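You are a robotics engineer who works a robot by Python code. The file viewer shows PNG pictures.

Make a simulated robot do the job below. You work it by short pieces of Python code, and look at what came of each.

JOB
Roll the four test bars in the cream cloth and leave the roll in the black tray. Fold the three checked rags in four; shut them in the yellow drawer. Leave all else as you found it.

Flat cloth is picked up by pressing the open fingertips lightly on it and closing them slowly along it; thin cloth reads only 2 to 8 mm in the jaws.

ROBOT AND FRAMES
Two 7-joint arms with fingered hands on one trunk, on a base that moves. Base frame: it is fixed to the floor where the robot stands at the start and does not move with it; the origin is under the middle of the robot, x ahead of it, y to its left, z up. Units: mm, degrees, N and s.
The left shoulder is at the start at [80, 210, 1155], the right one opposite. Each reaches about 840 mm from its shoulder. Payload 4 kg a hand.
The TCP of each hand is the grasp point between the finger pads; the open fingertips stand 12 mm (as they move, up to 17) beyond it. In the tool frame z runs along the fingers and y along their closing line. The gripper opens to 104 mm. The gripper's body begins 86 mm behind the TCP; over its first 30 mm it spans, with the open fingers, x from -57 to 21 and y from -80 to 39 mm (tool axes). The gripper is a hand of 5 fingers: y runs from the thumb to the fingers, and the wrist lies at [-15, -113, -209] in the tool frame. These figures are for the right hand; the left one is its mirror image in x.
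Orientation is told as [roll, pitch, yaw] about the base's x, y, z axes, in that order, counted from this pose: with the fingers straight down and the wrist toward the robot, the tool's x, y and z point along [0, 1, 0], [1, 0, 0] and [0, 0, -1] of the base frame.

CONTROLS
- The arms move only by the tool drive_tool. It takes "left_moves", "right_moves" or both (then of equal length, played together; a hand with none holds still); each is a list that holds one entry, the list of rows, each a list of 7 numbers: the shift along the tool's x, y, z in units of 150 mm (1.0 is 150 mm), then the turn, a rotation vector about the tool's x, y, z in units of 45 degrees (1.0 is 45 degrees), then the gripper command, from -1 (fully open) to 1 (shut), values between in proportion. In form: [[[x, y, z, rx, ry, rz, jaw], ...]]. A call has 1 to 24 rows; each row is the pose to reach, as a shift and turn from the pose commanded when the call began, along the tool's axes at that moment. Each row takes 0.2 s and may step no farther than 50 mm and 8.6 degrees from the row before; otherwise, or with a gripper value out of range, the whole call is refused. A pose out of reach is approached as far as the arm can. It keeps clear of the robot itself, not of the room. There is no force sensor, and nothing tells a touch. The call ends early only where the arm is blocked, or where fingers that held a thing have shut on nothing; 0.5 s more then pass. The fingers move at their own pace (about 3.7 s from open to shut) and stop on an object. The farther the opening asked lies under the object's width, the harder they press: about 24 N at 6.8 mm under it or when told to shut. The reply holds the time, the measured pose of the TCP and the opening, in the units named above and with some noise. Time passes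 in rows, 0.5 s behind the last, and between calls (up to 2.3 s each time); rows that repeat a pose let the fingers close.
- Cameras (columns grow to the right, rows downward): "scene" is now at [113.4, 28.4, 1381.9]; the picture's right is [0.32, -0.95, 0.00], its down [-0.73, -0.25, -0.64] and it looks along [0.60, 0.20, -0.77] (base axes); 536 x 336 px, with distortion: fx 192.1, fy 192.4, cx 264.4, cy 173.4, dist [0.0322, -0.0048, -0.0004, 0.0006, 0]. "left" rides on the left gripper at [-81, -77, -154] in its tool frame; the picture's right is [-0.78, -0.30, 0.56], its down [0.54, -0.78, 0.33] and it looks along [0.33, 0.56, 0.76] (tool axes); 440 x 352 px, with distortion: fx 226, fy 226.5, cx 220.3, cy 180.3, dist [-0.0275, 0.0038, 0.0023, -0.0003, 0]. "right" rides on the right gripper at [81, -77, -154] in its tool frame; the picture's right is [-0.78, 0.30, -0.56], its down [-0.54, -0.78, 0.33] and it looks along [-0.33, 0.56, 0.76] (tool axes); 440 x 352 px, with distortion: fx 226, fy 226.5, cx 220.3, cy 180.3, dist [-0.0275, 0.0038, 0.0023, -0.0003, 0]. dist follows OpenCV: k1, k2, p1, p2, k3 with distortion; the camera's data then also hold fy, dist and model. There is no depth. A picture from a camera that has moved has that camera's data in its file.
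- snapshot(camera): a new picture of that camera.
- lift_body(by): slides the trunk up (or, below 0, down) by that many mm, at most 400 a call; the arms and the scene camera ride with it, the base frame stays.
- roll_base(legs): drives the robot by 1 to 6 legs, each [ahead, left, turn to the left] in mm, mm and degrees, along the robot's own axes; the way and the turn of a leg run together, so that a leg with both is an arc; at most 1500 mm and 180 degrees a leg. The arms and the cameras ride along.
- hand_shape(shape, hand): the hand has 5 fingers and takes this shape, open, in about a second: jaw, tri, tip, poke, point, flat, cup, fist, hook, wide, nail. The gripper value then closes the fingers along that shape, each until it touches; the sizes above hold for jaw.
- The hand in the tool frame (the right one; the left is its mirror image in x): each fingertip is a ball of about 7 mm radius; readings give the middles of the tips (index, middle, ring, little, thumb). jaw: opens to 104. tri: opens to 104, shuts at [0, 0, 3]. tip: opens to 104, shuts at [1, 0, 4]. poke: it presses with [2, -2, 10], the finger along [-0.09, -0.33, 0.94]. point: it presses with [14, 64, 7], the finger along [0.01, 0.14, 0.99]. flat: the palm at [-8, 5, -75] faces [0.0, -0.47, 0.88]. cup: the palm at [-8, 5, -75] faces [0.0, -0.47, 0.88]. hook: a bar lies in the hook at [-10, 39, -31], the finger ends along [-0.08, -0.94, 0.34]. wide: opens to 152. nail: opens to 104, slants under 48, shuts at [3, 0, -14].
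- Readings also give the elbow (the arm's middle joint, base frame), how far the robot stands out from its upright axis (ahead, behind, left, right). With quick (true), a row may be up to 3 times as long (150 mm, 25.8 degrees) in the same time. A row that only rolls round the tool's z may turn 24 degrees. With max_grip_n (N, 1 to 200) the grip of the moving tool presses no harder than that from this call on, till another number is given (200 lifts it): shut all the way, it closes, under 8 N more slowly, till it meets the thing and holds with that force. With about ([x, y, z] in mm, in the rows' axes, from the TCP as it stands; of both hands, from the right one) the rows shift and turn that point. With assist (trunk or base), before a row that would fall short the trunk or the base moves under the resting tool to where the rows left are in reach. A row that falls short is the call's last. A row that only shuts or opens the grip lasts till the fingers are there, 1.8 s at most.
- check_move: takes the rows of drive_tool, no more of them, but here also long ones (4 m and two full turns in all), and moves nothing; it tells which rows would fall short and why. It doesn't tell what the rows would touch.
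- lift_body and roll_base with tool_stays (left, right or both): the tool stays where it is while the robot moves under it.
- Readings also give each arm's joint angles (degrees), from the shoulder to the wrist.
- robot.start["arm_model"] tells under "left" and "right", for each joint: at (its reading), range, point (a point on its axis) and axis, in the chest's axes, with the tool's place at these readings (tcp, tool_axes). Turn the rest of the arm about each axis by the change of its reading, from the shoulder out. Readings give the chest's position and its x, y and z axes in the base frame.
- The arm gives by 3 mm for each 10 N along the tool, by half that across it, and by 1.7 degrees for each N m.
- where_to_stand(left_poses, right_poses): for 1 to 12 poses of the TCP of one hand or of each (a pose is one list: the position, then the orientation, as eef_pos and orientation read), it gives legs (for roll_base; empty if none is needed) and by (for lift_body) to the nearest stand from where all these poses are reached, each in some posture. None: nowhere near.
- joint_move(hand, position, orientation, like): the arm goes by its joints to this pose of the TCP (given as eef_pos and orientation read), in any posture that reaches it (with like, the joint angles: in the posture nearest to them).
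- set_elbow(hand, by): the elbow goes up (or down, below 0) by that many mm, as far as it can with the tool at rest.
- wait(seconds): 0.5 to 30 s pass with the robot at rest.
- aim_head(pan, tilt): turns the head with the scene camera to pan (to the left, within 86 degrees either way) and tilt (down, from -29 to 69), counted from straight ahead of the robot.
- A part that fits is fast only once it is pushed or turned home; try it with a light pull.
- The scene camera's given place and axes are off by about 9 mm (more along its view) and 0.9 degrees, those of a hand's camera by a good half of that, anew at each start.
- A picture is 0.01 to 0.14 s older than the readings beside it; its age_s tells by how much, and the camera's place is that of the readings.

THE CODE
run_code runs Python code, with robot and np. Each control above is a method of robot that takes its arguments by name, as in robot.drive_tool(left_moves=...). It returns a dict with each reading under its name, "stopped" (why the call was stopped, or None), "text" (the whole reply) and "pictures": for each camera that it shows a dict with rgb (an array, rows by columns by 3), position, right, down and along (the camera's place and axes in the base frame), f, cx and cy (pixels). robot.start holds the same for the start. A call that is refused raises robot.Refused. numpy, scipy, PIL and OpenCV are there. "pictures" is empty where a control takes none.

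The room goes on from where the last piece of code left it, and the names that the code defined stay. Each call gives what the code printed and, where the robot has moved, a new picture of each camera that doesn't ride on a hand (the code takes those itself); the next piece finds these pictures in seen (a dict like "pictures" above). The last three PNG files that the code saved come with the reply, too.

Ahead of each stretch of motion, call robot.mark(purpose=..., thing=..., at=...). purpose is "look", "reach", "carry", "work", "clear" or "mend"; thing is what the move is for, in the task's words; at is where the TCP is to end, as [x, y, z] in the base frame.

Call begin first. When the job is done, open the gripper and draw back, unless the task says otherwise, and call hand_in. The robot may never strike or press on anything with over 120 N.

Request:
begin()

```text
The code runs in /workdir/runs/start0.
clock: 0.0
left_eef_pos: [382.5, 280.9, 921.8]
left_orientation: [-0.1, 0.1, 0.2]
left_grip_width: 103.6
left_shape: jaw
left_fingertips: [[-6.4, 58.7, 2.1], [11.5, 59.3, 3.9], [28.4, 60.0, 0.3], [42.9, 56.4, -18.7], [-0.2, -59.1, 2.5]]
left_joint angles: [85.1, 41.1, -71.4, 132.2, 41.0, -96.9, 19.1]
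left_elbow: [78.0, 403.0, 925.0]
right_eef_pos: [538.1, -50.8, 930.0]
right_orientation: [-0.1, 0.1, 0.0]
right_grip_width: 103.6
right_shape: jaw
right_fingertips: [[5.7, 58.3, 2.7], [-11.2, 59.1, 3.6], [-28.4, 59.4, -0.2], [-42.9, 56.8, -18.7], [0.3, -59.6, 2.2]]
right_joint angles: [-13.9, 40.3, -11.8, 96.0, -7.5, -101.6, 21.5]
right_elbow: [255.0, -171.0, 914.0]
trunk travel left (down, up): [-530.0, 310.0]
robot x, y, heading: [-0.3, 1.0, -0.2]
stands out: [610.0, 270.0, 480.0, 290.0]
chest position: [2.4, 1.1, 1155.3]
chest axes: [[1.0, 0.0, -0.0021], [0.0, 1.0, -0.0009], [0.0021, 0.0009, 1.0]]
head pan, tilt: [18.6, 50.3]
at 0 s; pictures: scene
```

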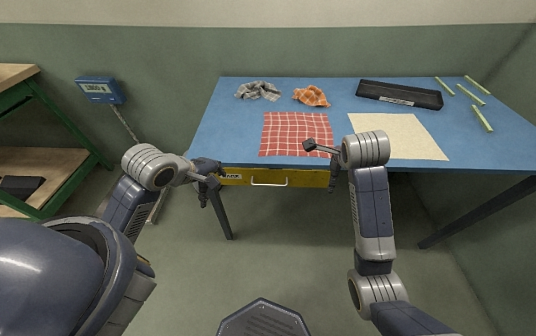

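```python
import numpy as np, cv2, json
from PIL import Image
s=robot.start
for k,v in s.items():
    if k not in('pictures',): print(k, v)
print(s['pictures'].keys())
for c in ['scene','left','right']:
    r=robot.snapshot(camera=c)
    p=r['pictures'][c]
    print(c,{k:v for k,v in p.items() if k!='rgb'})
    im=Image.fromarray(p['rgb']); im=im.resize((im.width*3,im.height*3),Image.LANCZOS); im.save(f'{c}.png')
```

```text
stopped None
text clock: 0.0
left_eef_pos: [382.5, 280.9, 921.8]
left_orientation: [-0.1, 0.1, 0.2]
left_grip_width: 103.6
left_shape: jaw
left_fingertips: [[-6.4, 58.7, 2.1], [11.5, 59.3, 3.9], [28.4, 60.0, 0.3], [42.9, 56.4, -18.7], [-0.2, -59.1, 2.5]]
left_joint angles: [85.1, 41.1, -71.4, 132.2, 41.0, -96.9, 19.1]
left_elbow: [78.0, 403.0, 925.0]
right_eef_pos: [538.1, -50.8, 930.0]
right_orientation: [-0.1, 0.1, 0.0]
right_grip_width: 103.6
right_shape: jaw
right_fingertips: [[5.7, 58.3, 2.7], [-11.2, 59.1, 3.6], [-28.4, 59.4, -0.2], [-42.9, 56.8, -18.7], [0.3, -59.6, 2.2]]
right_joint angles: [-13.9, 40.3, -11.8, 96.0, -7.5, -101.6, 21.5]
right_elbow: [255.0, -171.0, 914.0]
trunk travel left (down, up): [-530.0, 310.0]
robot x, y, heading: [-0.3, 1.0, -0.2]
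stands out: [610.0, 270.0, 480.0, 290.0]
chest position: [2.4, 1.1, 1155.3]
chest axes: [[1.0, 0.0, -0.0021], [0.0, 1.0, -0.0009], [0.0021, 0.0009, 1.0]]
head pan, tilt: [18.6, 50.3]
clock 0.0
left_eef_pos [382.5, 280.9, 921.8]
left_orientation [-0.1, 0.1, 0.2]
left_grip_width 103.6
left_shape jaw
left_fingertips [[-6.4, 58.7, 2.1], [11.5, 59.3, 3.9], [28.4, 60.0, 0.3], [42.9, 56.4, -18.7], [-0.2, -59.1, 2.5]]
left_joint angles [85.1, 41.1, -71.4, 132.2, 41.0, -96.9, 19.1]
left_elbow [78.0, 403.0, 925.0]
right_eef_pos [538.1, -50.8, 930.0]
right_orientation [-0.1, 0.1, 0.0]
right_grip_width 103.6
right_shape jaw
right_fingertips [[5.7, 58.3, 2.7], [-11.2, 59.1, 3.6], [-28.4, 59.4, -0.2], [-42.9, 56.8, -18.7], [0.3, -59.6, 2.2]]
right_joint angles [-13.9, 40.3, -11.8, 96.0, -7.5, -101.6, 21.5]
right_elbow [255.0, -171.0, 914.0]
trunk travel left (down, up) [-530.0, 310.0]
robot x, y, heading [-0.3, 1.0, -0.2]
stands out [610.0, 270.0, 480.0, 290.0]
chest position [2.4, 1.1, 1155.3]
chest axes [[1.0, 0.0, -0.0021], [0.0, 1.0, -0.0009], [0.0021, 0.0009, 1.0]]
head pan, tilt [18.6, 50.3]
arm_model {'left': {'at': [85.07, 41.14, -71.35, 132.2, 41.0, -96.94, 19.1], 'range': [[-107.0, 107.0], [-66.0, 124.0], [-147.0, 147.0], [2.0, 147.0], [-164.0, 164.0], [-115.0, 115.0], [-172.0, 172.0]], 'point': [[77.4, 208.8, 70.5], [77.6, 208.9, 0.5], [82.8, 268.0, -67.3], [75.7, 402.6, -229.5], [126.7, 359.7, -157.6], [264.5, 293.7, -22.4], [306.8, 293.9, -78.1]], 'axis': [[-0.0021, -0.0009, 1.0], [0.9963, -0.0859, 0.002], [-0.0581, -0.6561, 0.7524], [0.2586, -0.7378, -0.6235], [-0.6753, 0.3235, -0.6629], [-0.2581, -0.9455, -0.1985], [-0.6043, -0.0023, 0.7967]], 'slides': [False, False, False, False, False, False, False], 'tcp': [378.6, 279.2, -231.2], 'tool_axes': [[-0.0028, 1.0, 0.0008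], [1.0, 0.0028, 0.0032], [0.0032, 0.0008, -1.0]]}, 'right': {'at': [-13.94, 40.27, -11.83, 96.01, -7.5, -101.62, 21.55], 'range': [[-107.0, 107.0], [-66.0, 124.0], [-147.0, 147.0], [2.0, 147.0], [-164.0, 164.0], [-115.0, 115.0], [-172.0, 172.0]], 'point': [[77.4, -211.2, 70.1], [77.6, -211.1, 0.1], [134.2, -197.0, -68.5], [252.8, -171.7, -241.1], [296.9, -141.1, -159.0], [420.2, -67.6, -14.0], [462.5, -67.6, -69.8]], 'axis': [[0.0021, 0.0009, -1.0], [0.241, -0.9705, -0.0004], [0.629, 0.1565, -0.7615], [0.3874, -0.9123, 0.1325], [0.6044, 0.3599, 0.7107], [0.2932, -0.93, 0.2216], [0.6038, 0.0004, -0.7971]], 'slides': [False, False, False, False, False, False, False], 'tcp': [534.2, -52.5, -223.0], 'tool_axes': [[-0.0005, 1.0, 0.0002], [1.0, 0.0005, 0.0025], [0.0025, 0.0002, -1.0]]}}
dict_keys(['scene', 'right', 'left'])
scene {'position': array([ 113.4,   28.4, 1381.9]), 'right': array([ 3.194e-01, -9.476e-01,  2.000e-04]), 'down': array([-0.7306, -0.2464, -0.6368]), 'along': array([ 0.6035,  0.2033, -0.771 ]), 'f': 192.1, 'cx': 264.4, 'cy': 173.4, 'fy': 192.4, 'dist': array([ 0.0322, -0.0048, -0.0004,  0.0006,  0.    ]), 'model': 'radial', 'age_s': 0.048}
left {'position': array([ 306.2,  199.9, 1076.1]), 'right': array([-0.2947, -0.7774, -0.5557]), 'down': array([-0.7786,  0.5326, -0.332 ]), 'along': array([ 0.554 ,  0.3349, -0.7622]), 'f': 226.0, 'cx': 220.3, 'cy': 180.3, 'fy': 226.5, 'dist': array([-0.0275,  0.0038,  0.0023, -0.0003,  0.    ]), 'model': 'radial', 'age_s': 0.056}
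right {'position': array([ 460.7,   30.4, 1083.7]), 'right': array([ 0.2973, -0.7753,  0.5573]), 'down': array([-0.7775, -0.5354, -0.33  ]), 'along': array([ 0.5542, -0.3352, -0.7619]), 'f': 226.0, 'cx': 220.3, 'cy': 180.3, 'fy': 226.5, 'dist': array([-0.0275,  0.0038,  0.0023, -0.0003,  0.    ]), 'model': 'radial', 'age_s': 0.031}
at 0 s; pictures: scene.png, left.png, right.png
```

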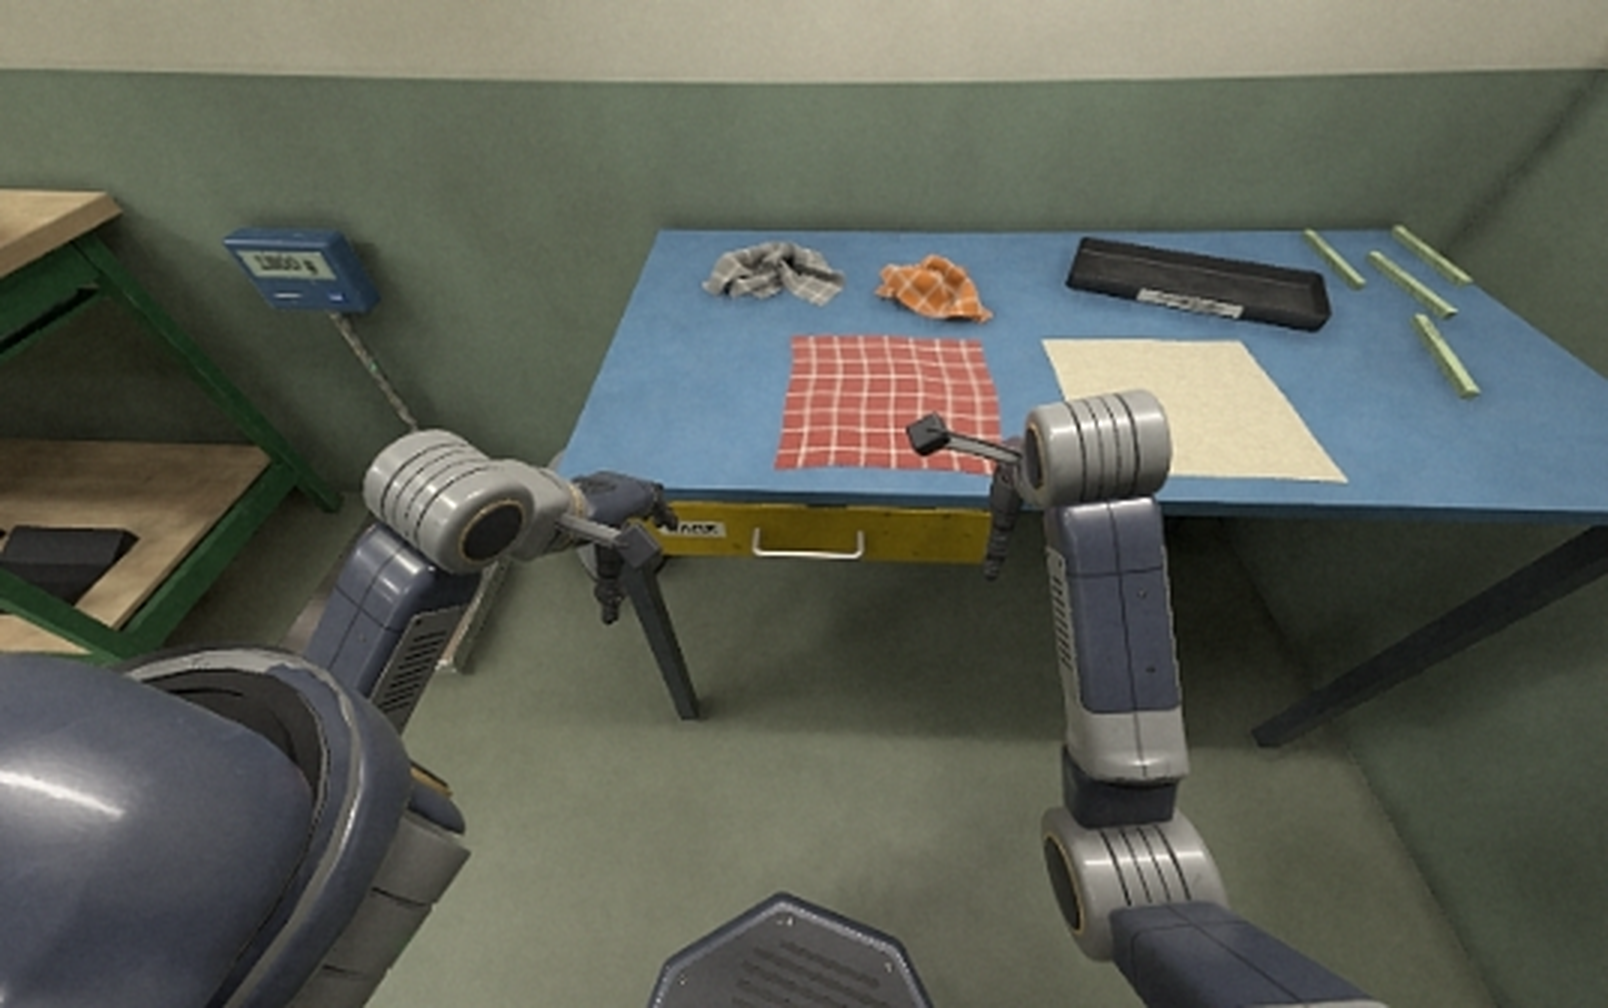

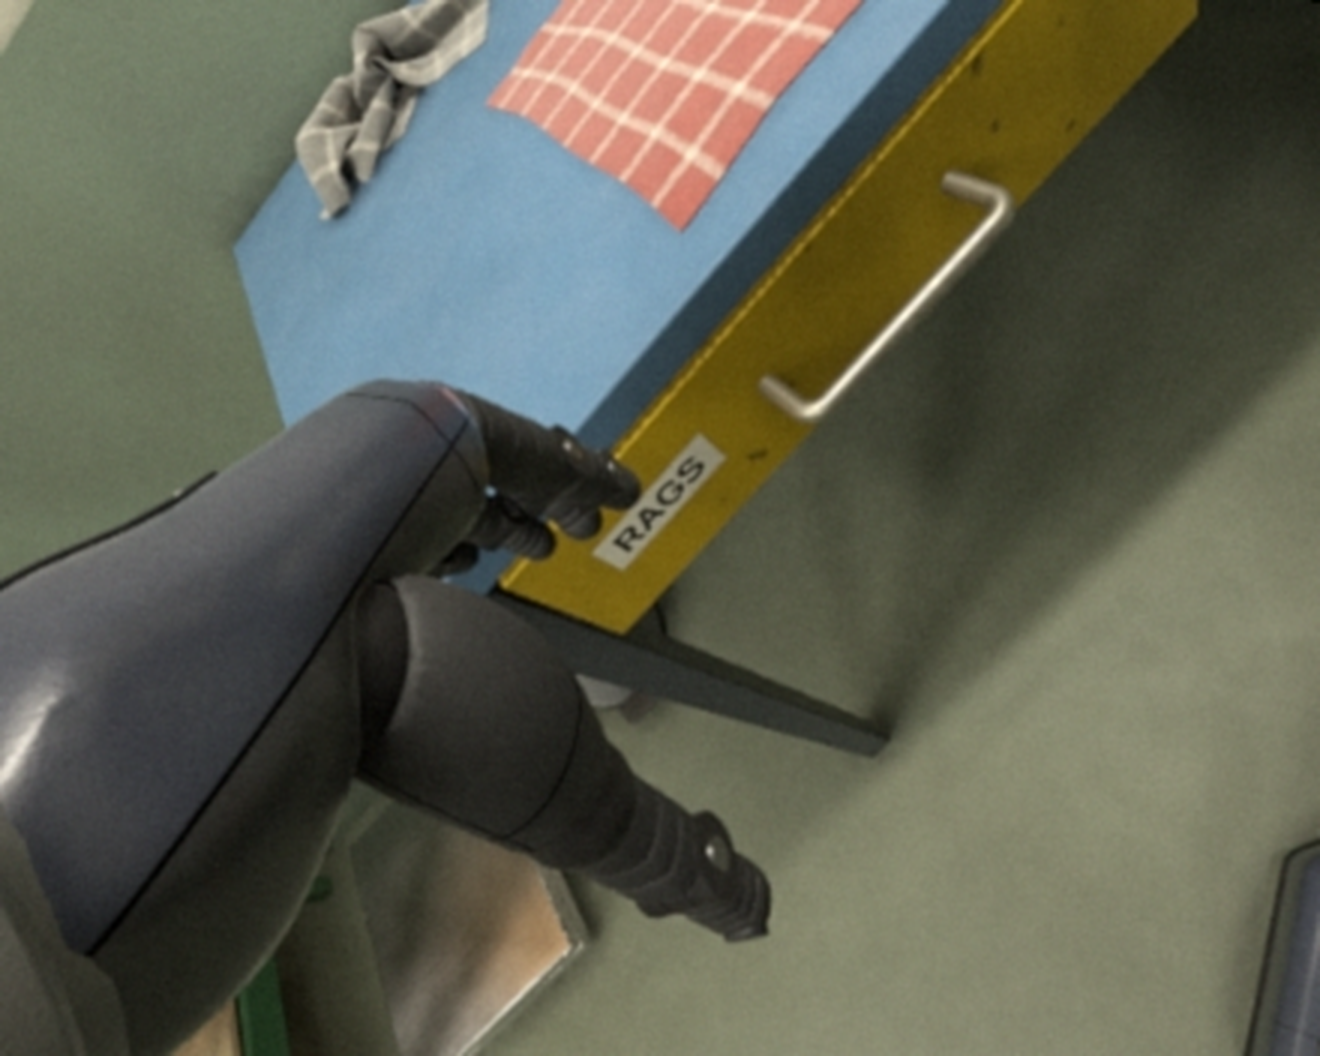

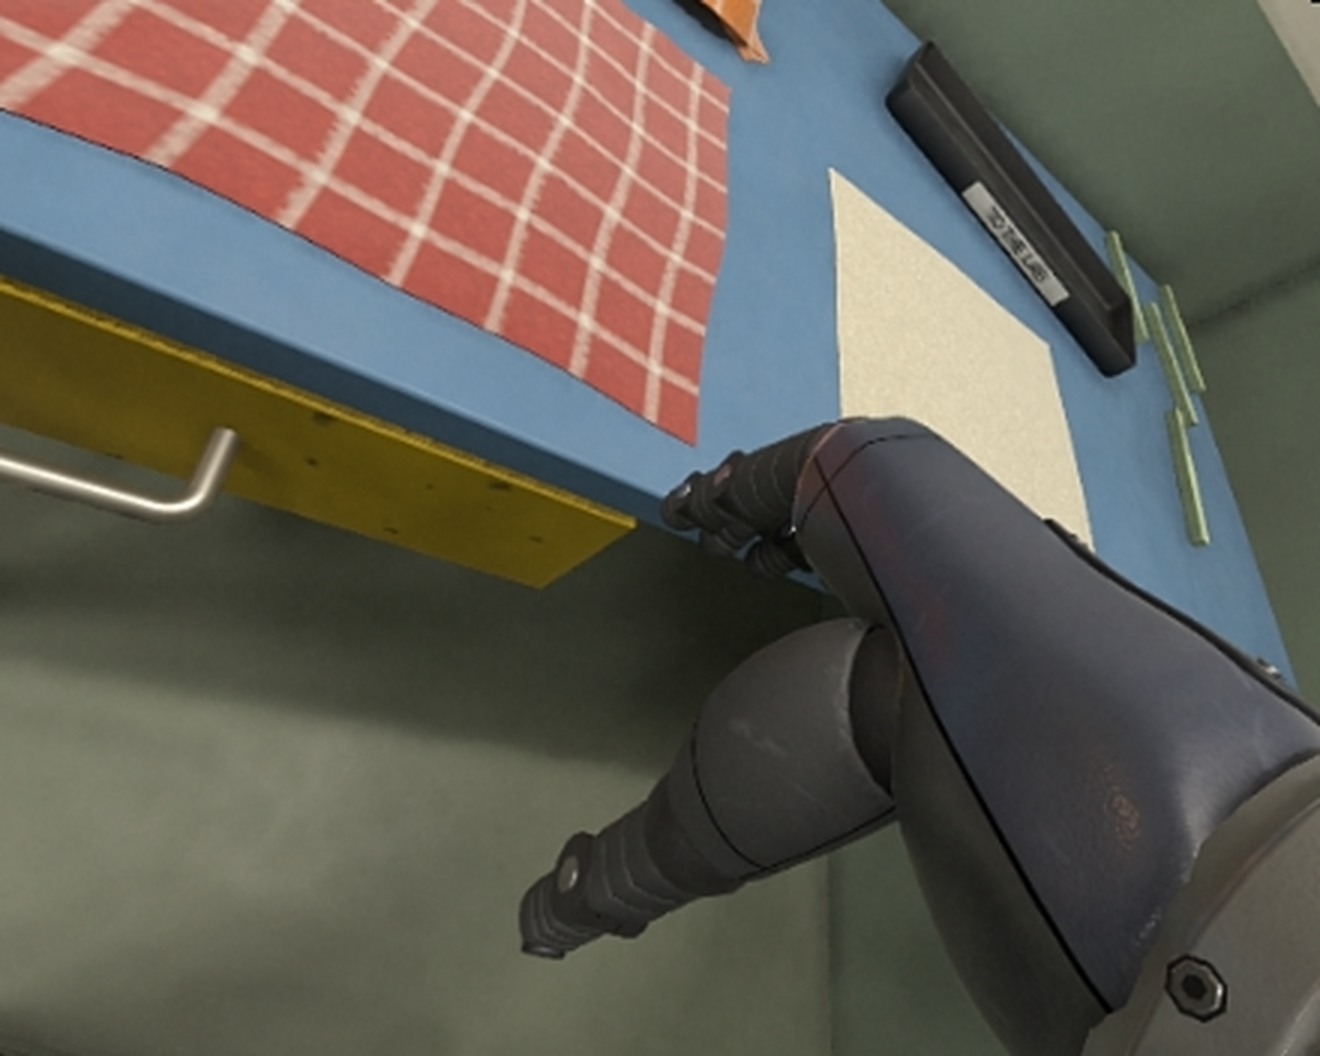

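```python
from scipy.spatial.transform import Rotation as Rot
def snap(c):
    return robot.snapshot(camera=c)['pictures'][c]
def ray(p,u,v):
    K=np.array([[p['f'],0,p['cx']],[0,p['fy'],p['cy']],[0,0,1.]])
    xy=cv2.undistortPoints(np.array([[[u,v]]],float),K,np.array(p['dist'],float))[0,0]
    d=xy[0]*np.array(p['right'])+xy[1]*np.array(p['down'])+np.array(p['along'])
    return np.array(p['position'],float),d/np.linalg.norm(d)
def onz(p,u,v,z):
    o,d=ray(p,u,v); return o+d*(z-o[2])/d[2]
def proj(p,P):
    P=np.atleast_2d(np.array(P,float))-p['position']
    X=np.stack([P@p['right'],P@p['down'],P@p['along']],1)
    x=X[:,0]/X[:,2]; y=X[:,1]/X[:,2]
    k1,k2,p1,p2,k3=p['dist']; r2=x*x+y*y
    f=1+k1*r2+k2*r2**2+k3*r2**3
    xd=x*f+2*p1*x*y+p2*(r2+2*x*x); yd=y*f+p1*(r2+2*y*y)+2*p2*x*y
    return np.stack([p['f']*xd+p['cx'],p['fy']*yd+p['cy']],1)
def tri(obs):
    A=np.zeros((3,3));b=np.zeros(3);rs=[]
    for p,u,v in obs:
        o,d=ray(p,u,v);M=np.eye(3)-np.outer(d,d);A+=M;b+=M@o;rs.append((o,M))
    X=np.linalg.solve(A,b)
    return X.round(1),[round(float(np.linalg.norm(M@(X-o))),1) for o,M in rs]
def u3(u,v,k=3): return ((u+0.5)/k-0.5,(v+0.5)/k-0.5)
S0,L0,R0=snap('scene'),snap('left'),snap('right')
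print('red NL',tri([(S0,*u3(775,467)),(L0,*u3(683,231))]))
print('red FL',tri([(S0,*u3(793,336)),(L0,*u3(487,104))]))
print('red FR',tri([(S0,*u3(980,341)),(R0,*u3(731,92))]))
print('cream FL',tri([(S0,*u3(1042,340)),(R0,*u3(831,168))]))
print('cream FR',tri([(S0,*u3(1241,342)),(R0,*u3(1050,346))]))
print('table FL',tri([(S0,*u3(659,230)),(L0,*u3(234,250))]))
print('handle L',tri([(S0,*u3(757,552)),(L0,*u3(812,412))]))
print('handle R',tri([(S0,*u3(860,555)),(L0,*u3(1005,203)),(R0,*u3(180,512))]))
print('handle R root',tri([(S0,*u3(860,533)),(L0,*u3(947,181)),(R0,*u3(229,433))]))
print('drawer TR',tri([(S0,*u3(991,508)),(R0,*u3(636,523))]))
print('drawer BR',tri([(L0,*u3(1197,15)),(R0,*u3(541,588))]))
print('bar near',tri([(S0,*u3(1469,394)),(R0,*u3(1200,544))]))
```

```text
red NL (array([588.2, 216.5, 876.4]), [5.1, 5.1])
red FL (array([855.3, 285.6, 881.4]), [6.0, 6.0])
red FR (array([928.5,   7.5, 880.4]), [0.3, 0.3])
cream FL (array([969.9, -81. , 874.4]), [0.2, 0.2])
cream FR (array([1060. , -363.3,  869.5]), [0.7, 0.7])
table FL (array([1087.7,  628.4,  888.4]), [3.7, 3.7])
handle L (array([526.2, 218.9, 782.3]), [6.7, 6.7])
handle R (array([555.6,  91.2, 793.1]), [6.8, 5.8, 1.8])
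handle R root (array([594.8,  99.6, 788.9]), [7.2, 6.3, 1.0])
drawer TR (array([623.3, -52.4, 856.3]), [3.2, 3.2])
drawer BR (array([636.1, -58.6, 741.4]), [2.1, 2.1])
bar near (array([ 998.8, -618.8,  875.2]), [3.6, 3.6])
at 0 s; pictures: none, as the robot has not moved
```

```python
ZT=875
for n,uv in dict(tFL=(659,230),tFR=(1400,231),tNL=(556,482),tN1=(700,489),tN2=(1300,506),tN3=(1600,511),tR=(1607,377),rNL=(775,467),rFL=(793,336),rFR=(980,341),cFL=(1042,340),cFR=(1241,342),cNR=(1348,483),leg=(690,715),leg2=(1265,743)).items():
    print(n,onz(S0,*u3(*uv),ZT if 'leg' not in n else 0).round(0))
def ortho(p,x0,x1,y0,y1,z,res=1.0,ang=0,org=(0,0),grid=50,name=None):
    # image: up=+x, left=+y in a frame turned by ang about org
    xs=np.arange(x1,x0,-res); ys=np.arange(y1,y0,-res)
    X,Y=np.meshgrid(xs,ys,indexing='ij')
    c,s=np.cos(np.radians(ang)),np.sin(np.radians(ang))
    P=np.stack([org[0]+c*X-s*Y,org[1]+s*X+c*Y,np.full_like(X,z,dtype=float)],-1).reshape(-1,3)
    uv=proj(p,P)
    dep=(P-p['position'])@p['along']
    uv[dep<1]=-10
    uv=uv.reshape(len(xs),len(ys),2).astype(np.float32)
    im=cv2.remap(p['rgb'],uv[...,0],uv[...,1],cv2.INTER_CUBIC)
    im=np.ascontiguousarray(im)
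    if grid:
        ov=im.copy()
        for gx in np.arange(np.ceil(x0/grid)*grid,x1,grid):
            r=int(round((x1-gx)/res)); cv2.line(ov,(0,r),(im.shape[1],r),(255,255,0),1)
        for gy in np.arange(np.ceil(y0/grid)*grid,y1,grid):
            cc=int(round((y1-gy)/res)); cv2.line(ov,(cc,0),(cc,im.shape[0]),(255,255,0),1)
        im=cv2.addWeighted(im,0.75,ov,0.25,0)
        for gx in np.arange(np.ceil(x0/grid)*grid,x1,grid):
            r=int(round((x1-gx)/res)); cv2.putText(im,str(int(gx)),(2,r-2),0,0.4,(255,255,255),1,cv2.LINE_AA)
        for gy in np.arange(np.ceil(y0/grid)*grid,y1,grid):
            cc=int(round((y1-gy)/res)); cv2.putText(im,str(int(gy)),(cc-12,12),0,0.4,(255,255,255),1,cv2.LINE_AA)
    if name: Image.fromarray(im).save(name)
    return im
ortho(S0,450,1250,-1100,400,ZT,1.0,18.6,name='o.png');
```

```text
tFL [1114.  640.  875.]
tFR [1521. -673.  875.]
tNL [476. 453. 875.]
tN1 [521. 285. 875.]
tN2 [ 715. -377.  875.]
tN3 [ 809. -679.  875.]
tR [1103. -803.  875.]
rNL [585. 212. 875.]
rFL [861. 282. 875.]
rFR [937.   8. 875.]
cFL [969. -81. 875.]
cFR [1051. -359.  875.]
cNR [ 773. -436.  875.]
leg [537. 438.   0.]
leg2 [ 912. -855.    0.]
at 0 s; pictures: o.png
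```

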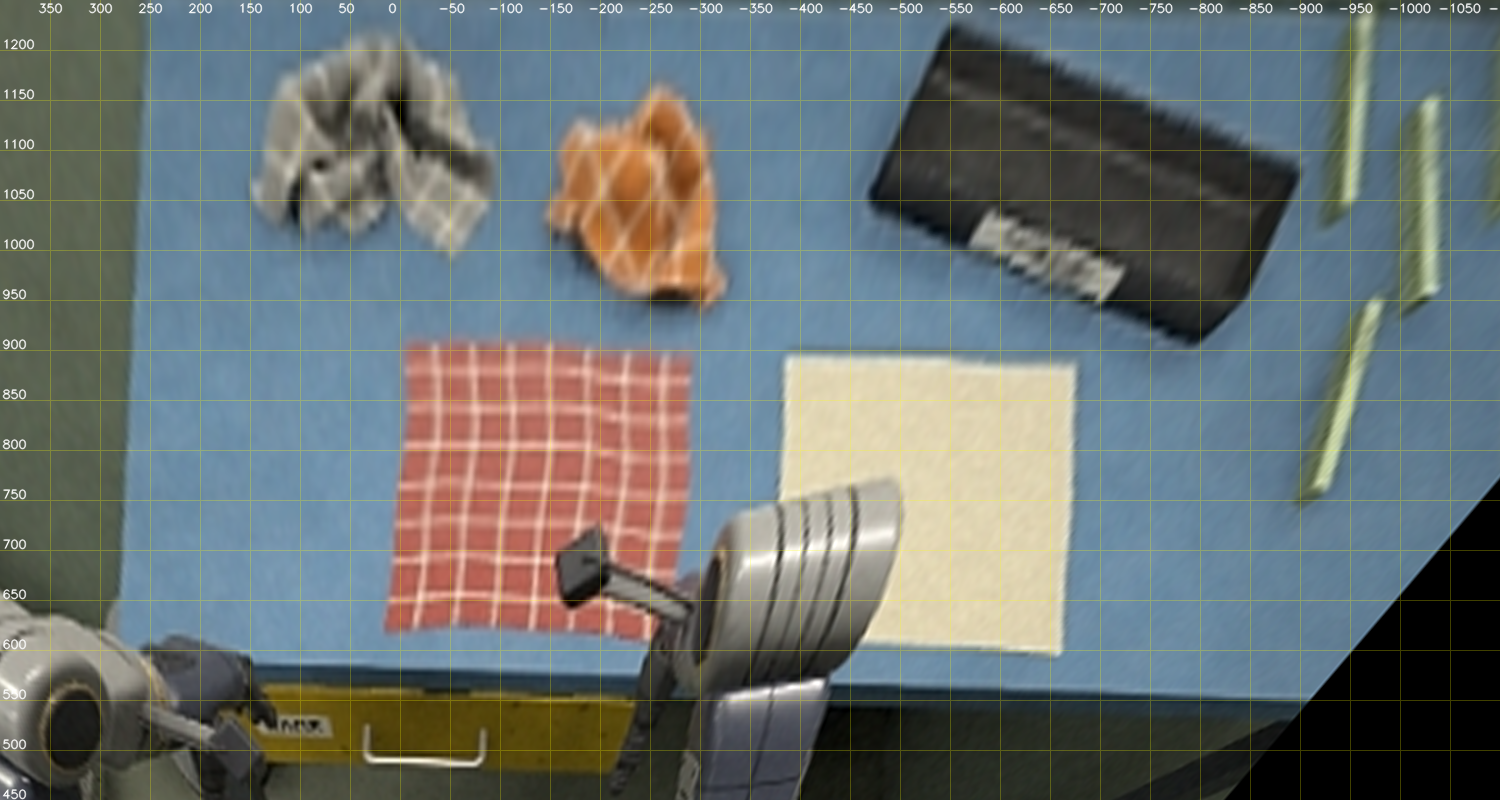

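```python
TA=16.7
RT=Rot.from_euler('z',TA,degrees=True).as_matrix()
def T2W(p): return RT@np.array(p,float)
def W2T(p): return RT.T@np.array(p,float)
for n,uv,z in [('wallR1',(1225,530),0),('wallR2',(1480,1000),0),('wallR3',(1350,760),0),('wallB',(360,490),0),('legL',(690,715),0),('legR',(1265,743),0),('basefront',(783,893),200),('basefront',(783,893),300),('basel',(665,965),250),('baser',(900,940),250),
  ('b1n',(1469,394),880),('b1f',(1420,317),880),('b2n',(1450,314),880),('b2f',(1374,254),880),('b3n',(1360,285),880),('b3f',(1309,232),880),('b4n',(1467,281),880),('b4f',(1398,229),880)]:
    P=onz(S0,*u3(*uv),z);print(n,P.round(0),W2T(P).round(0))
R0m=np.array([[0,1,0],[1,0,0],[0,0,-1.]]).T
def ori2R(o): return Rot.from_euler('xyz',o,degrees=True).as_matrix()@R0m
def R2ori(R): return Rot.from_matrix(R@R0m.T).as_euler('xyz',degrees=True)
AM=robot.start['arm_model']
def fk(h,q,full=False):
    m=AM[h];R=np.eye(3);t=np.zeros(3);pts=[];axs=[]
    for i in range(7):
        a=np.array(m['axis'][i]);a=a/np.linalg.norm(a);p=np.array(m['point'][i])
        pts.append(R@p+t);axs.append(R@a)
        Ri=Rot.from_rotvec(a*np.radians(q[i]-m['at'][i])).as_matrix()
        t=R@(p-Ri@p)+t;R=R@Ri
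    P=R@np.array(m['tcp'])+t;Rt=R@np.array(m['tool_axes']).T
    return (P,Rt,np.array(pts),np.array(axs)) if full else (P,Rt)
print(fk('right',[0,0,0,2,0,0,0],True))
im=Image.fromarray(S0['rgb']).crop((340,60,536,150)).resize((196*8,90*8),Image.BICUBIC);im.save('a.png')
im=Image.fromarray(R0['rgb']).crop((270,0,440,200)).resize((170*6,200*6),Image.BICUBIC);im.save('b.png')
```

```text
wallR1 [1578. -851.    0.] [ 1267. -1269.     0.]
wallR2 [  532. -1130.     0.] [  184. -1235.     0.]
wallR3 [  932. -1026.     0.] [  598. -1250.     0.]
wallB [ 873. 1752.    0.] [1339. 1427.    0.]
legL [537. 438.   0.] [640. 265.   0.]
legR [ 912. -855.    0.] [  628. -1081.     0.]
basefront [246.  94. 200.] [263.  19. 200.]
basefront [235.  88. 300.] [250.  17. 300.]
basel [ 96. 233. 250.] [159. 195. 250.]
baser [ 242. -104.  250.] [ 202. -169.  250.]
b1n [ 997. -615.  880.] [ 779. -876.  880.]
b1f [1192. -613.  880.] [ 965. -930.  880.]
b2n [1214. -657.  880.] [ 974. -978.  880.]
b2f [1397. -601.  880.] [1166. -978.  880.]
b3n [1273. -554.  880.] [1060. -897.  880.]
b3f [1460. -515.  880.] [1250. -913.  880.]
b4n [1335. -714.  880.] [ 1073. -1068.   880.]
b4f [1516. -665.  880.] [ 1261. -1073.   880.]
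(array([  62.79390392, -195.29029667, -835.65906817]), array([[-2.29238413e-04,  8.20396027e-01, -5.71801228e-01],
       [ 9.99999644e-01,  7.45512339e-04,  6.66753665e-04],
       [ 9.74020435e-04, -5.71800930e-01, -8.20395759e-01]]), array([[ 7.74000000e+01, -2.11200000e+02,  7.01000000e+01],
       [ 7.76073526e+01, -2.11113858e+02,  1.00002968e-01],
       [ 7.77570623e+01, -2.11013870e+02, -8.99460830e+01],
       [ 5.82123600e+01, -2.10817260e+02, -2.99981261e+02],
       [ 8.18068942e+01, -2.10772830e+02, -3.95190903e+02],
       [ 8.93777336e+01, -2.10508508e+02, -5.99084877e+02],
       [ 9.19869972e+01, -2.10479394e+02, -6.69057163e+02]]), array([[ 2.09999452e-03,  8.99997651e-04, -9.99997390e-01],
       [ 1.03770266e-04, -9.99999560e-01, -9.32432480e-04],
       [ 2.18203994e-03,  9.22306529e-04, -9.99997194e-01],
       [ 1.17331345e-04, -9.99999567e-01, -9.22952724e-04],
       [ 3.70874977e-02,  9.51131130e-04, -9.99311569e-01],
       [ 1.80504404e-04, -9.99999543e-01, -9.39282563e-04],
       [ 3.70752049e-02,  9.20528003e-04, -9.99312054e-01]]))
at 0 s; pictures: a.png, b.png
```

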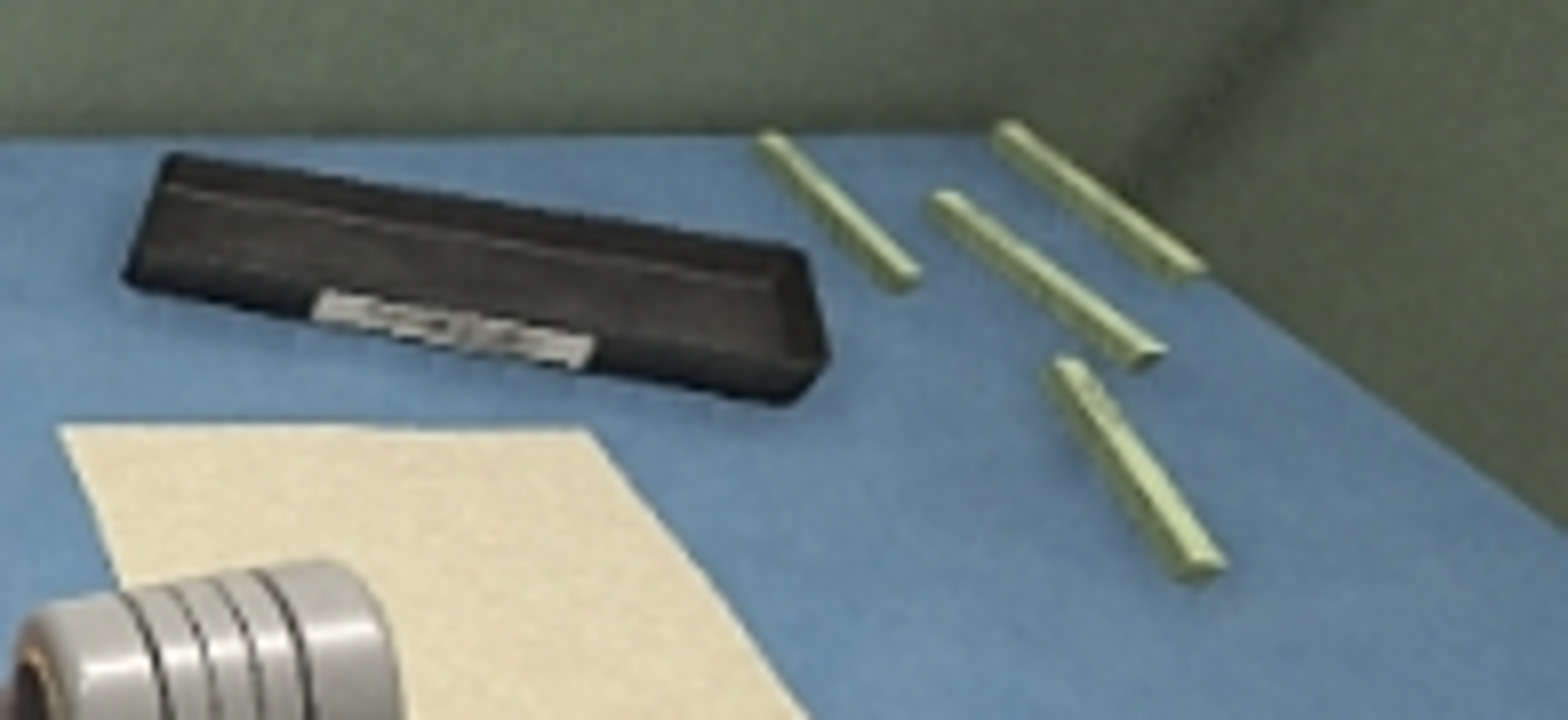

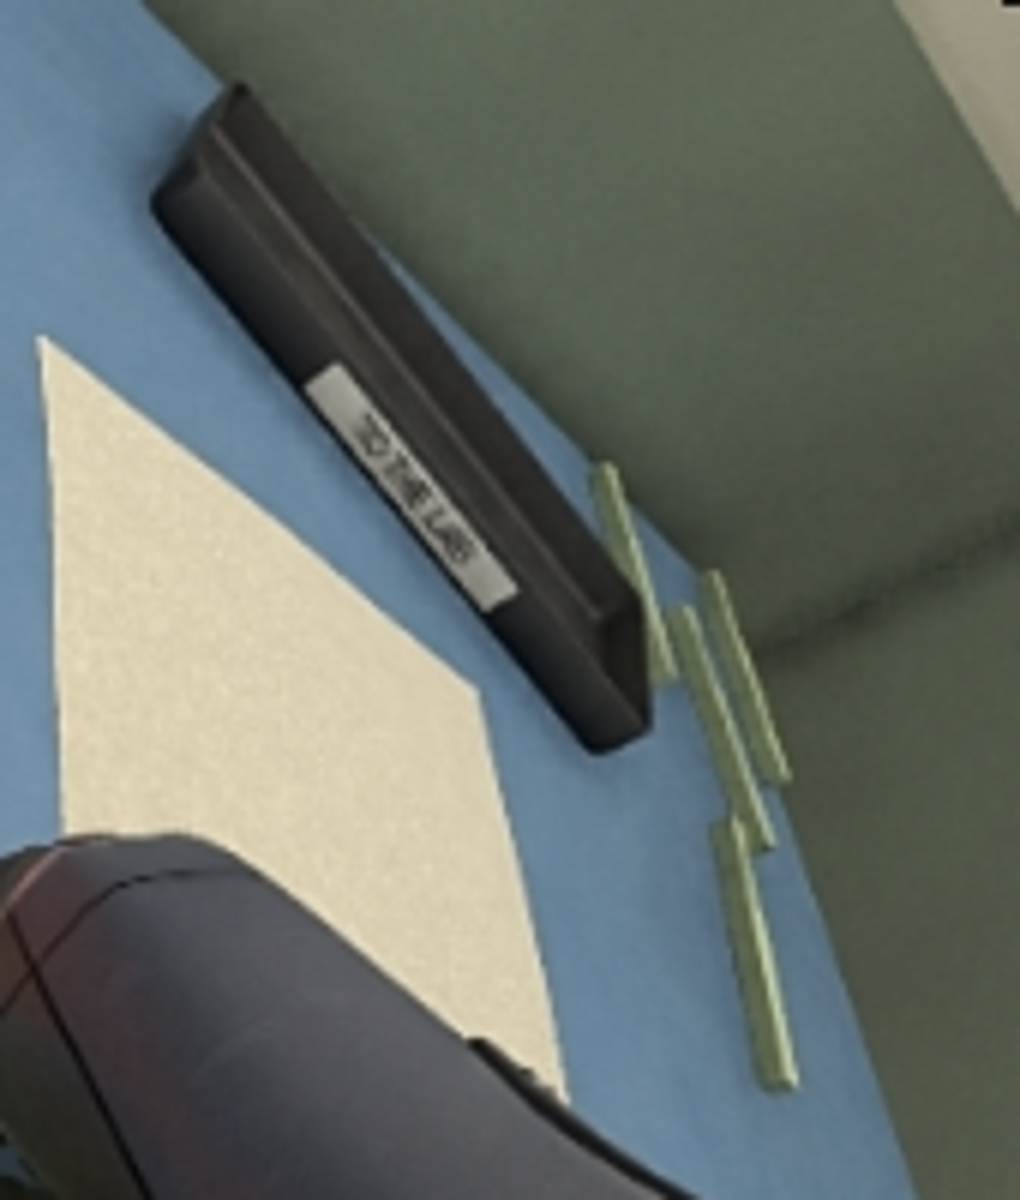

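```python
from scipy.optimize import least_squares
from scipy.spatial.transform import Slerp
def Rz(a): return Rot.from_euler('z',a,degrees=True).as_matrix()
def Rax(ax,a): return Rot.from_rotvec(np.array(ax,float)/np.linalg.norm(ax)*np.radians(a)).as_matrix()
def TR(yaw=0,pitch=0,roll=0):
    # tool rotation in table frame
    return ori2R([roll,pitch,yaw])
def ik_all(h,Pt,Rt,base,zc,n=12,seed=0):
    # base=(u,v,heading) table frame; returns solutions
    Rb=Rz(base[2]);o=np.array([base[0],base[1],zc])
    P=Rb.T@(np.array(Pt,float)-o);R=Rb.T@Rt
    lo,hi=np.array(AM[h]['range']).T
    rng=np.random.default_rng(seed);out=[]
    def f(q):
        p,r=fk(h,q);return np.r_[p-P,200*Rot.from_matrix(r@R.T).as_rotvec()]
    for i in range(n):
        q0=np.clip(np.array([10,40,0,80,0,-70,0])+rng.normal(size=7)*[30,20,50,20,50,20,50],lo+3,hi-3)
        s=least_squares(f,q0,bounds=(lo+2,hi-2),max_nfev=60)
        if s.cost<0.5:
            e=Rb@fk(h,s.x,True)[2][3]+o
            out.append((s.x.round(0),e.round(0),round(float(np.min(np.minimum(s.x-lo,hi-s.x))))))
    out.sort(key=lambda t:-t[2]);return out
base=(390,-780,30);zc=1255
for n,P,R in [('b4',(1145,-1070,886),TR(-91,0,8)),('b4b',(1145,-1070,886),TR(-91,0,0)),('b2',(1050,-978,886),TR(-90)),('b3',(1135,-905,886),TR(-95)),('b1',(872,-903,886),TR(-106)),('put',(680,-515,886),TR(0)),('put2',(820,-515,886),TR(0))]:
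    print(n,R[:,2].round(2),ik_all('right',P,R,base,zc,6)[:2])
```

```text
b4 [ 0.14 -0.   -0.99] [(array([ 26.,  58.,  26.,  32., -58., -77.,  89.]), array([ 808., -898., 1083.]), 30), (array([ 46.,  62., -48.,  32.,   3., -85., 105.]), array([  807., -1008.,  1101.]), 30)]
b4b [ 0.  0. -1.] [(array([ 35.,  68., -18.,  13., -21., -82.,  96.]), array([ 833., -955., 1126.]), 11), (array([ 30.,  69.,  26.,  13., -63., -79.,  92.]), array([ 836., -917., 1129.]), 11)]
b2 [ 0.  0. -1.] [(array([  4.,  46.,  37.,  59., -63., -93.,  80.]), array([ 743., -824., 1036.]), 22), (array([ 11.,  44.,  24.,  59., -54., -97.,  83.]), array([ 743., -852., 1025.]), 18)]
b3 [ 0.  0. -1.] []
b1 [ 0.  0. -1.] [(array([ -37.,   32.,   63.,   92.,  -68., -112.,   92.]), array([ 605., -777.,  996.]), 3), (array([ -37.,   32.,   62.,   92.,  -68., -112.,   93.]), array([ 606., -780.,  995.]), 3)]
put [ 0.  0. -1.] [(array([ -46.,   28.,  -20.,   82.,  -29., -108.,   83.]), array([ 600., -806.,  981.]), 7), (array([ -38.,   29.,  -30.,   82.,  -24., -110.,   87.]), array([ 621., -805.,  985.]), 5)]
put2 [ 0.  0. -1.] [(array([-81.,  66.,  94.,  76., -92., -51.,  43.]), array([ 446., -674., 1135.]), 26), (array([-41.,  31.,   1.,  76., -35., -92.,  64.]), array([ 608., -793.,  988.]), 23)]
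at 0 s; pictures: none, as the robot has not moved
```

```python
ST={}
LOG=[]
def upd(r,sync=()):
    global last
    last=r
    for h in sync:
        ST[h]=[W2T(r[h+'_eef_pos']),RT.T@ori2R(r[h+'_orientation']),ST[h][2] if h in ST else 104.]
    if r.get('stopped'): print('STOPPED:',r['stopped'])
    return r
def meas(h,r=None):
    r=r or last
    return W2T(r[h+'_eef_pos']),RT.T@ori2R(r[h+'_orientation'])
def basepose(r=None):
    r=r or last
    x,y,hd=r['robot x, y, heading'];p=W2T([x,y,0]);return np.array([p[0],p[1],hd-TA])
def show(hs=('left','right')):
    print('t',last['clock'],'base',basepose().round(1),'chest z',last['chest position'][2])
    for h in hs:
        P,R=meas(h)
        print(h,'P',P.round(1),'ori',R2ori(R).round(1),'err',(P-ST[h][0]).round(1),'w',last[h+'_grip_width'],'q',last[h+'_joint angles'],'elb',W2T(last[h+'_elbow']).round(0))
def mark(purpose,thing,at): robot.mark(purpose=purpose,thing=thing,at=[float(x) for x in T2W(at).round(0)])
def tcam(p):
    q=dict(p)
    for k in('position','right','down','along'): q[k]=W2T(p[k])
    return q
def snapT(c): return tcam(snap(c))
def save(p,name,k=3,box=None):
    im=Image.fromarray(p['rgb'])
    if box: im=im.crop(box)
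    im.resize((im.width*k,im.height*k),Image.BICUBIC).save(name)
upd(robot.start,('left','right'))
mark('reach','test bars',(870,-574,1030))
upd(robot.lift_body(by=100),('left','right'))
upd(robot.aim_head(pan=-40,tilt=62))
show()
S1=snapT('scene');save(S1,'a.png')
print(S1['position'])
```

```text
t 3.5 base [  0.    1.  -16.9] chest z 1255.0
left P [ 446.9  159.  1021.3] ori [ -0.1   0.1 -16.5] err [-0.2 -0.   0.5] w 103.6 q [85.1, 41.2, -71.5, 132.2, 41.1, -96.9, 19.2] elb [ 190.  365. 1025.]
right P [ 501.1 -203.3 1029.8] ori [ -0.2   0.2 -16.7] err [0.  0.5 0.2] w 103.6 q [-14.0, 40.3, -11.8, 95.9, -7.6, -101.7, 21.5] elb [ 195. -237. 1014.]
[  70.64838403  -66.92425445 1465.8       ]
at 3 s; pictures: scene, a.png
```

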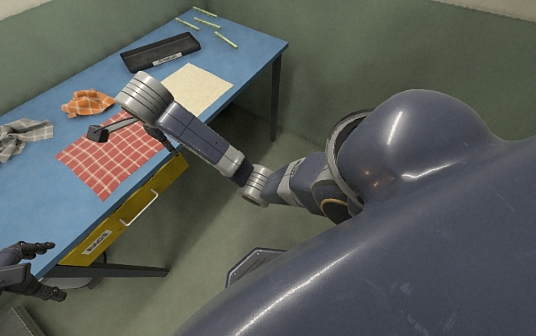

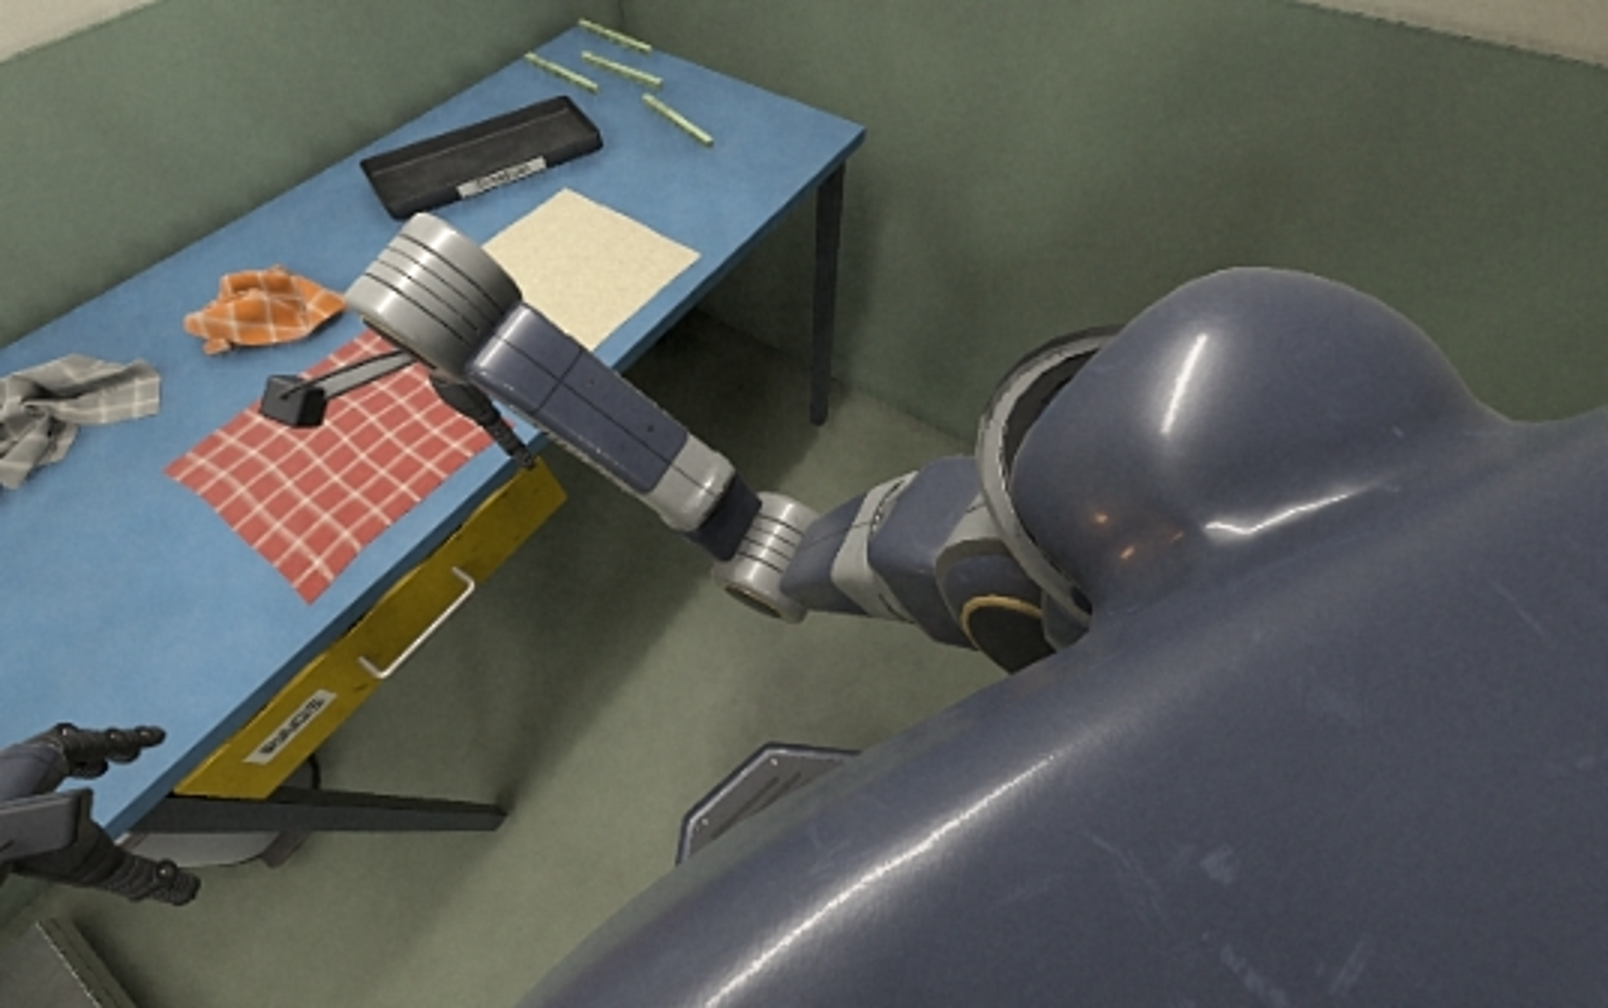

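```python
S0t,L0t,R0t=tcam(S0),tcam(L0),tcam(R0)
for n,uv,z in [('wallR',(700,308),0),('wallR',(975,447),0),('legR',(819,423),0),('tNR',(866,128),875),('tFR',(575,27),875),('cNR',(700,256),875),('cFR',(567,188),875),('chest',(800,780),900),('chest',(1000,680),900),('chest',(600,930),900)]:
    print(n,onz(S1,*u3(*uv),z).round(0))
def drive_to(u,v,hd,**kw):
    b=basepose();dth=hd-b[2]
    d=Rz(-b[2])@np.array([u-b[0],v-b[1],0])
    th=np.radians(dth);k=1 if abs(th)<1e-3 else np.sin(th/2)/(th/2)
    d=Rz(-dth/2)@d/k
    leg=[float(d[0]),float(d[1]),float(dth)];print('leg',np.round(leg,1))
    return upd(robot.roll_base(legs=[leg],**kw),('left','right'))
mark('reach','test bars',(870,-574,1030))
drive_to(385,-770,30)
show()
S2=snapT('scene');save(S2,'a.png')
```

```text
wallR [ 1245. -1248.     0.]
wallR [  172. -1239.     0.]
legR [  622. -1053.     0.]
tNR [  568. -1058.   875.]
tFR [ 1236. -1031.   875.]
cNR [ 611. -630.  875.]
cFR [ 890. -639.  875.]
chest [  86. -102.  900.]
chest [ -27. -282.  900.]
chest [161.  75. 900.]
leg [ 302.9 -833.    46.9]
t 8.5 base [ 386.7 -742.9   31.2] chest z 1255.0
left P [ 569.2 -301.  1021.6] ori [-0.1  0.1 31.5] err [0. 0. 0.] w 103.6 q [84.9, 41.3, -71.3, 132.1, 41.1, -96.9, 19.3] elb [ 245. -354. 1025.]
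right P [ 874.4 -503.4 1029.7] ori [-0.1  0.2 31.4] err [0. 0. 0.] w 103.6 q [-14.0, 40.4, -11.8, 95.9, -7.5, -101.7, 21.5] elb [ 694. -753. 1014.]
at 8 s; pictures: scene, a.png
```

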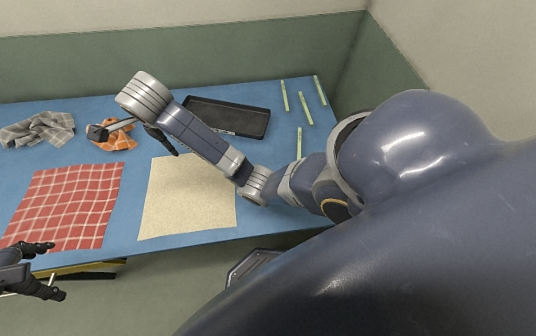

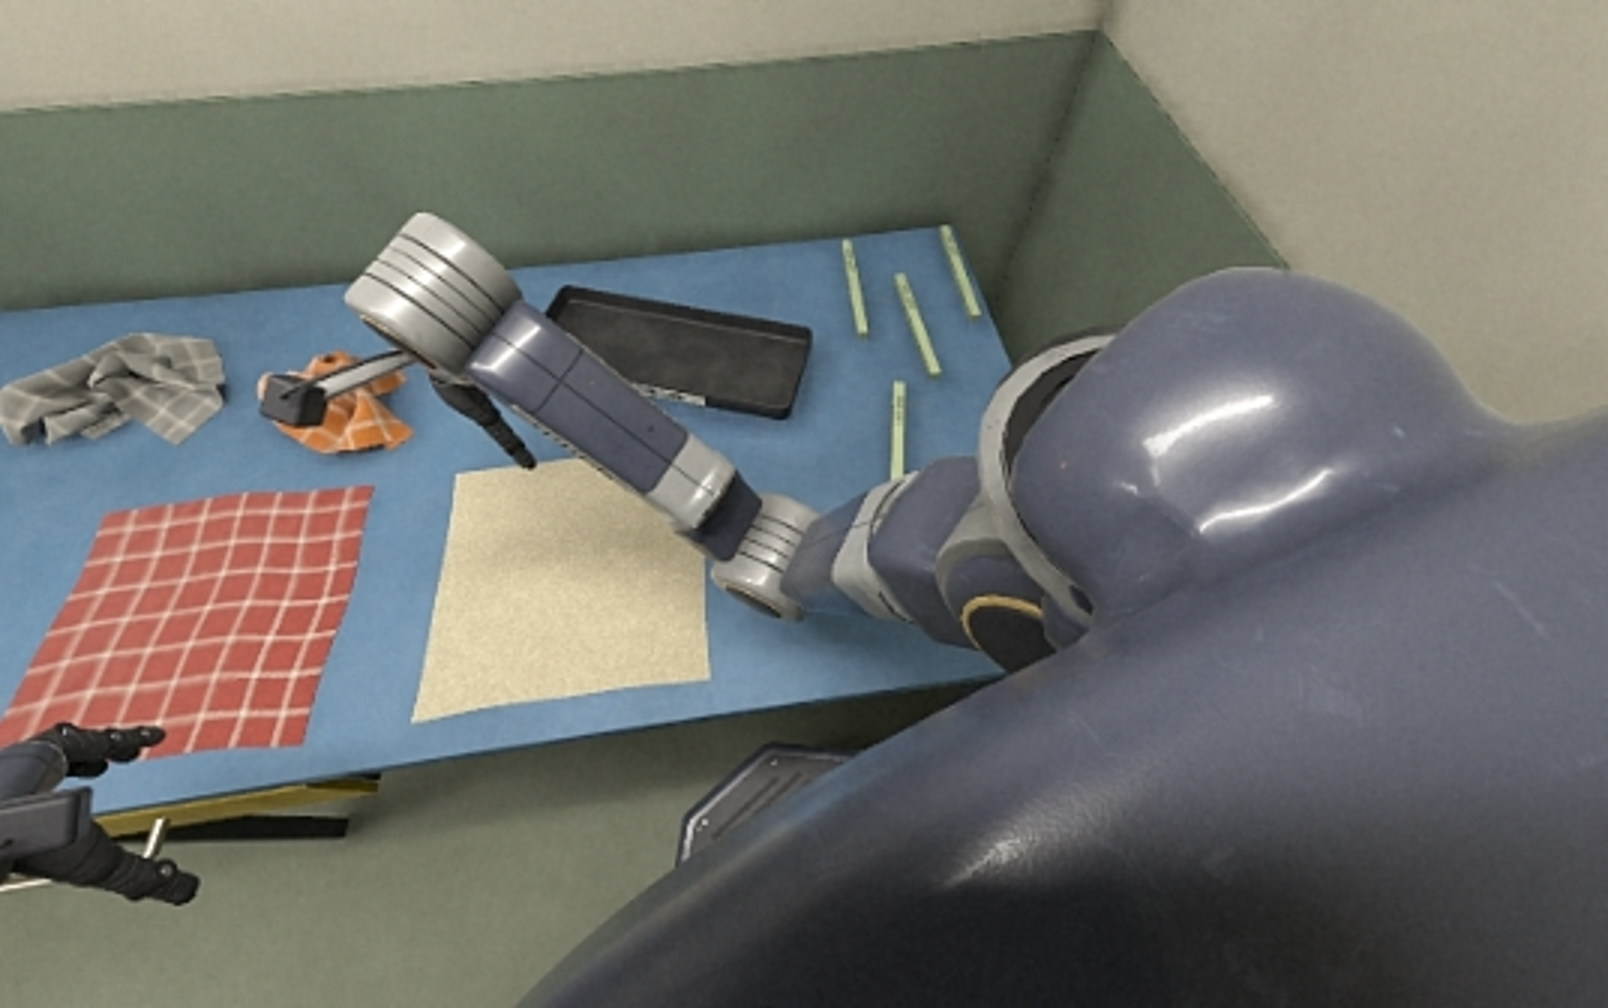

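```python
L2,R2=snapT('left'),snapT('right')
save(L2,'a.png');save(R2,'b.png')
ortho(S2,550,1300,-1150,-250,880,0.7,name='o.png');
RD2=last
```

```text
at 8 s; pictures: a.png, b.png, o.png
```

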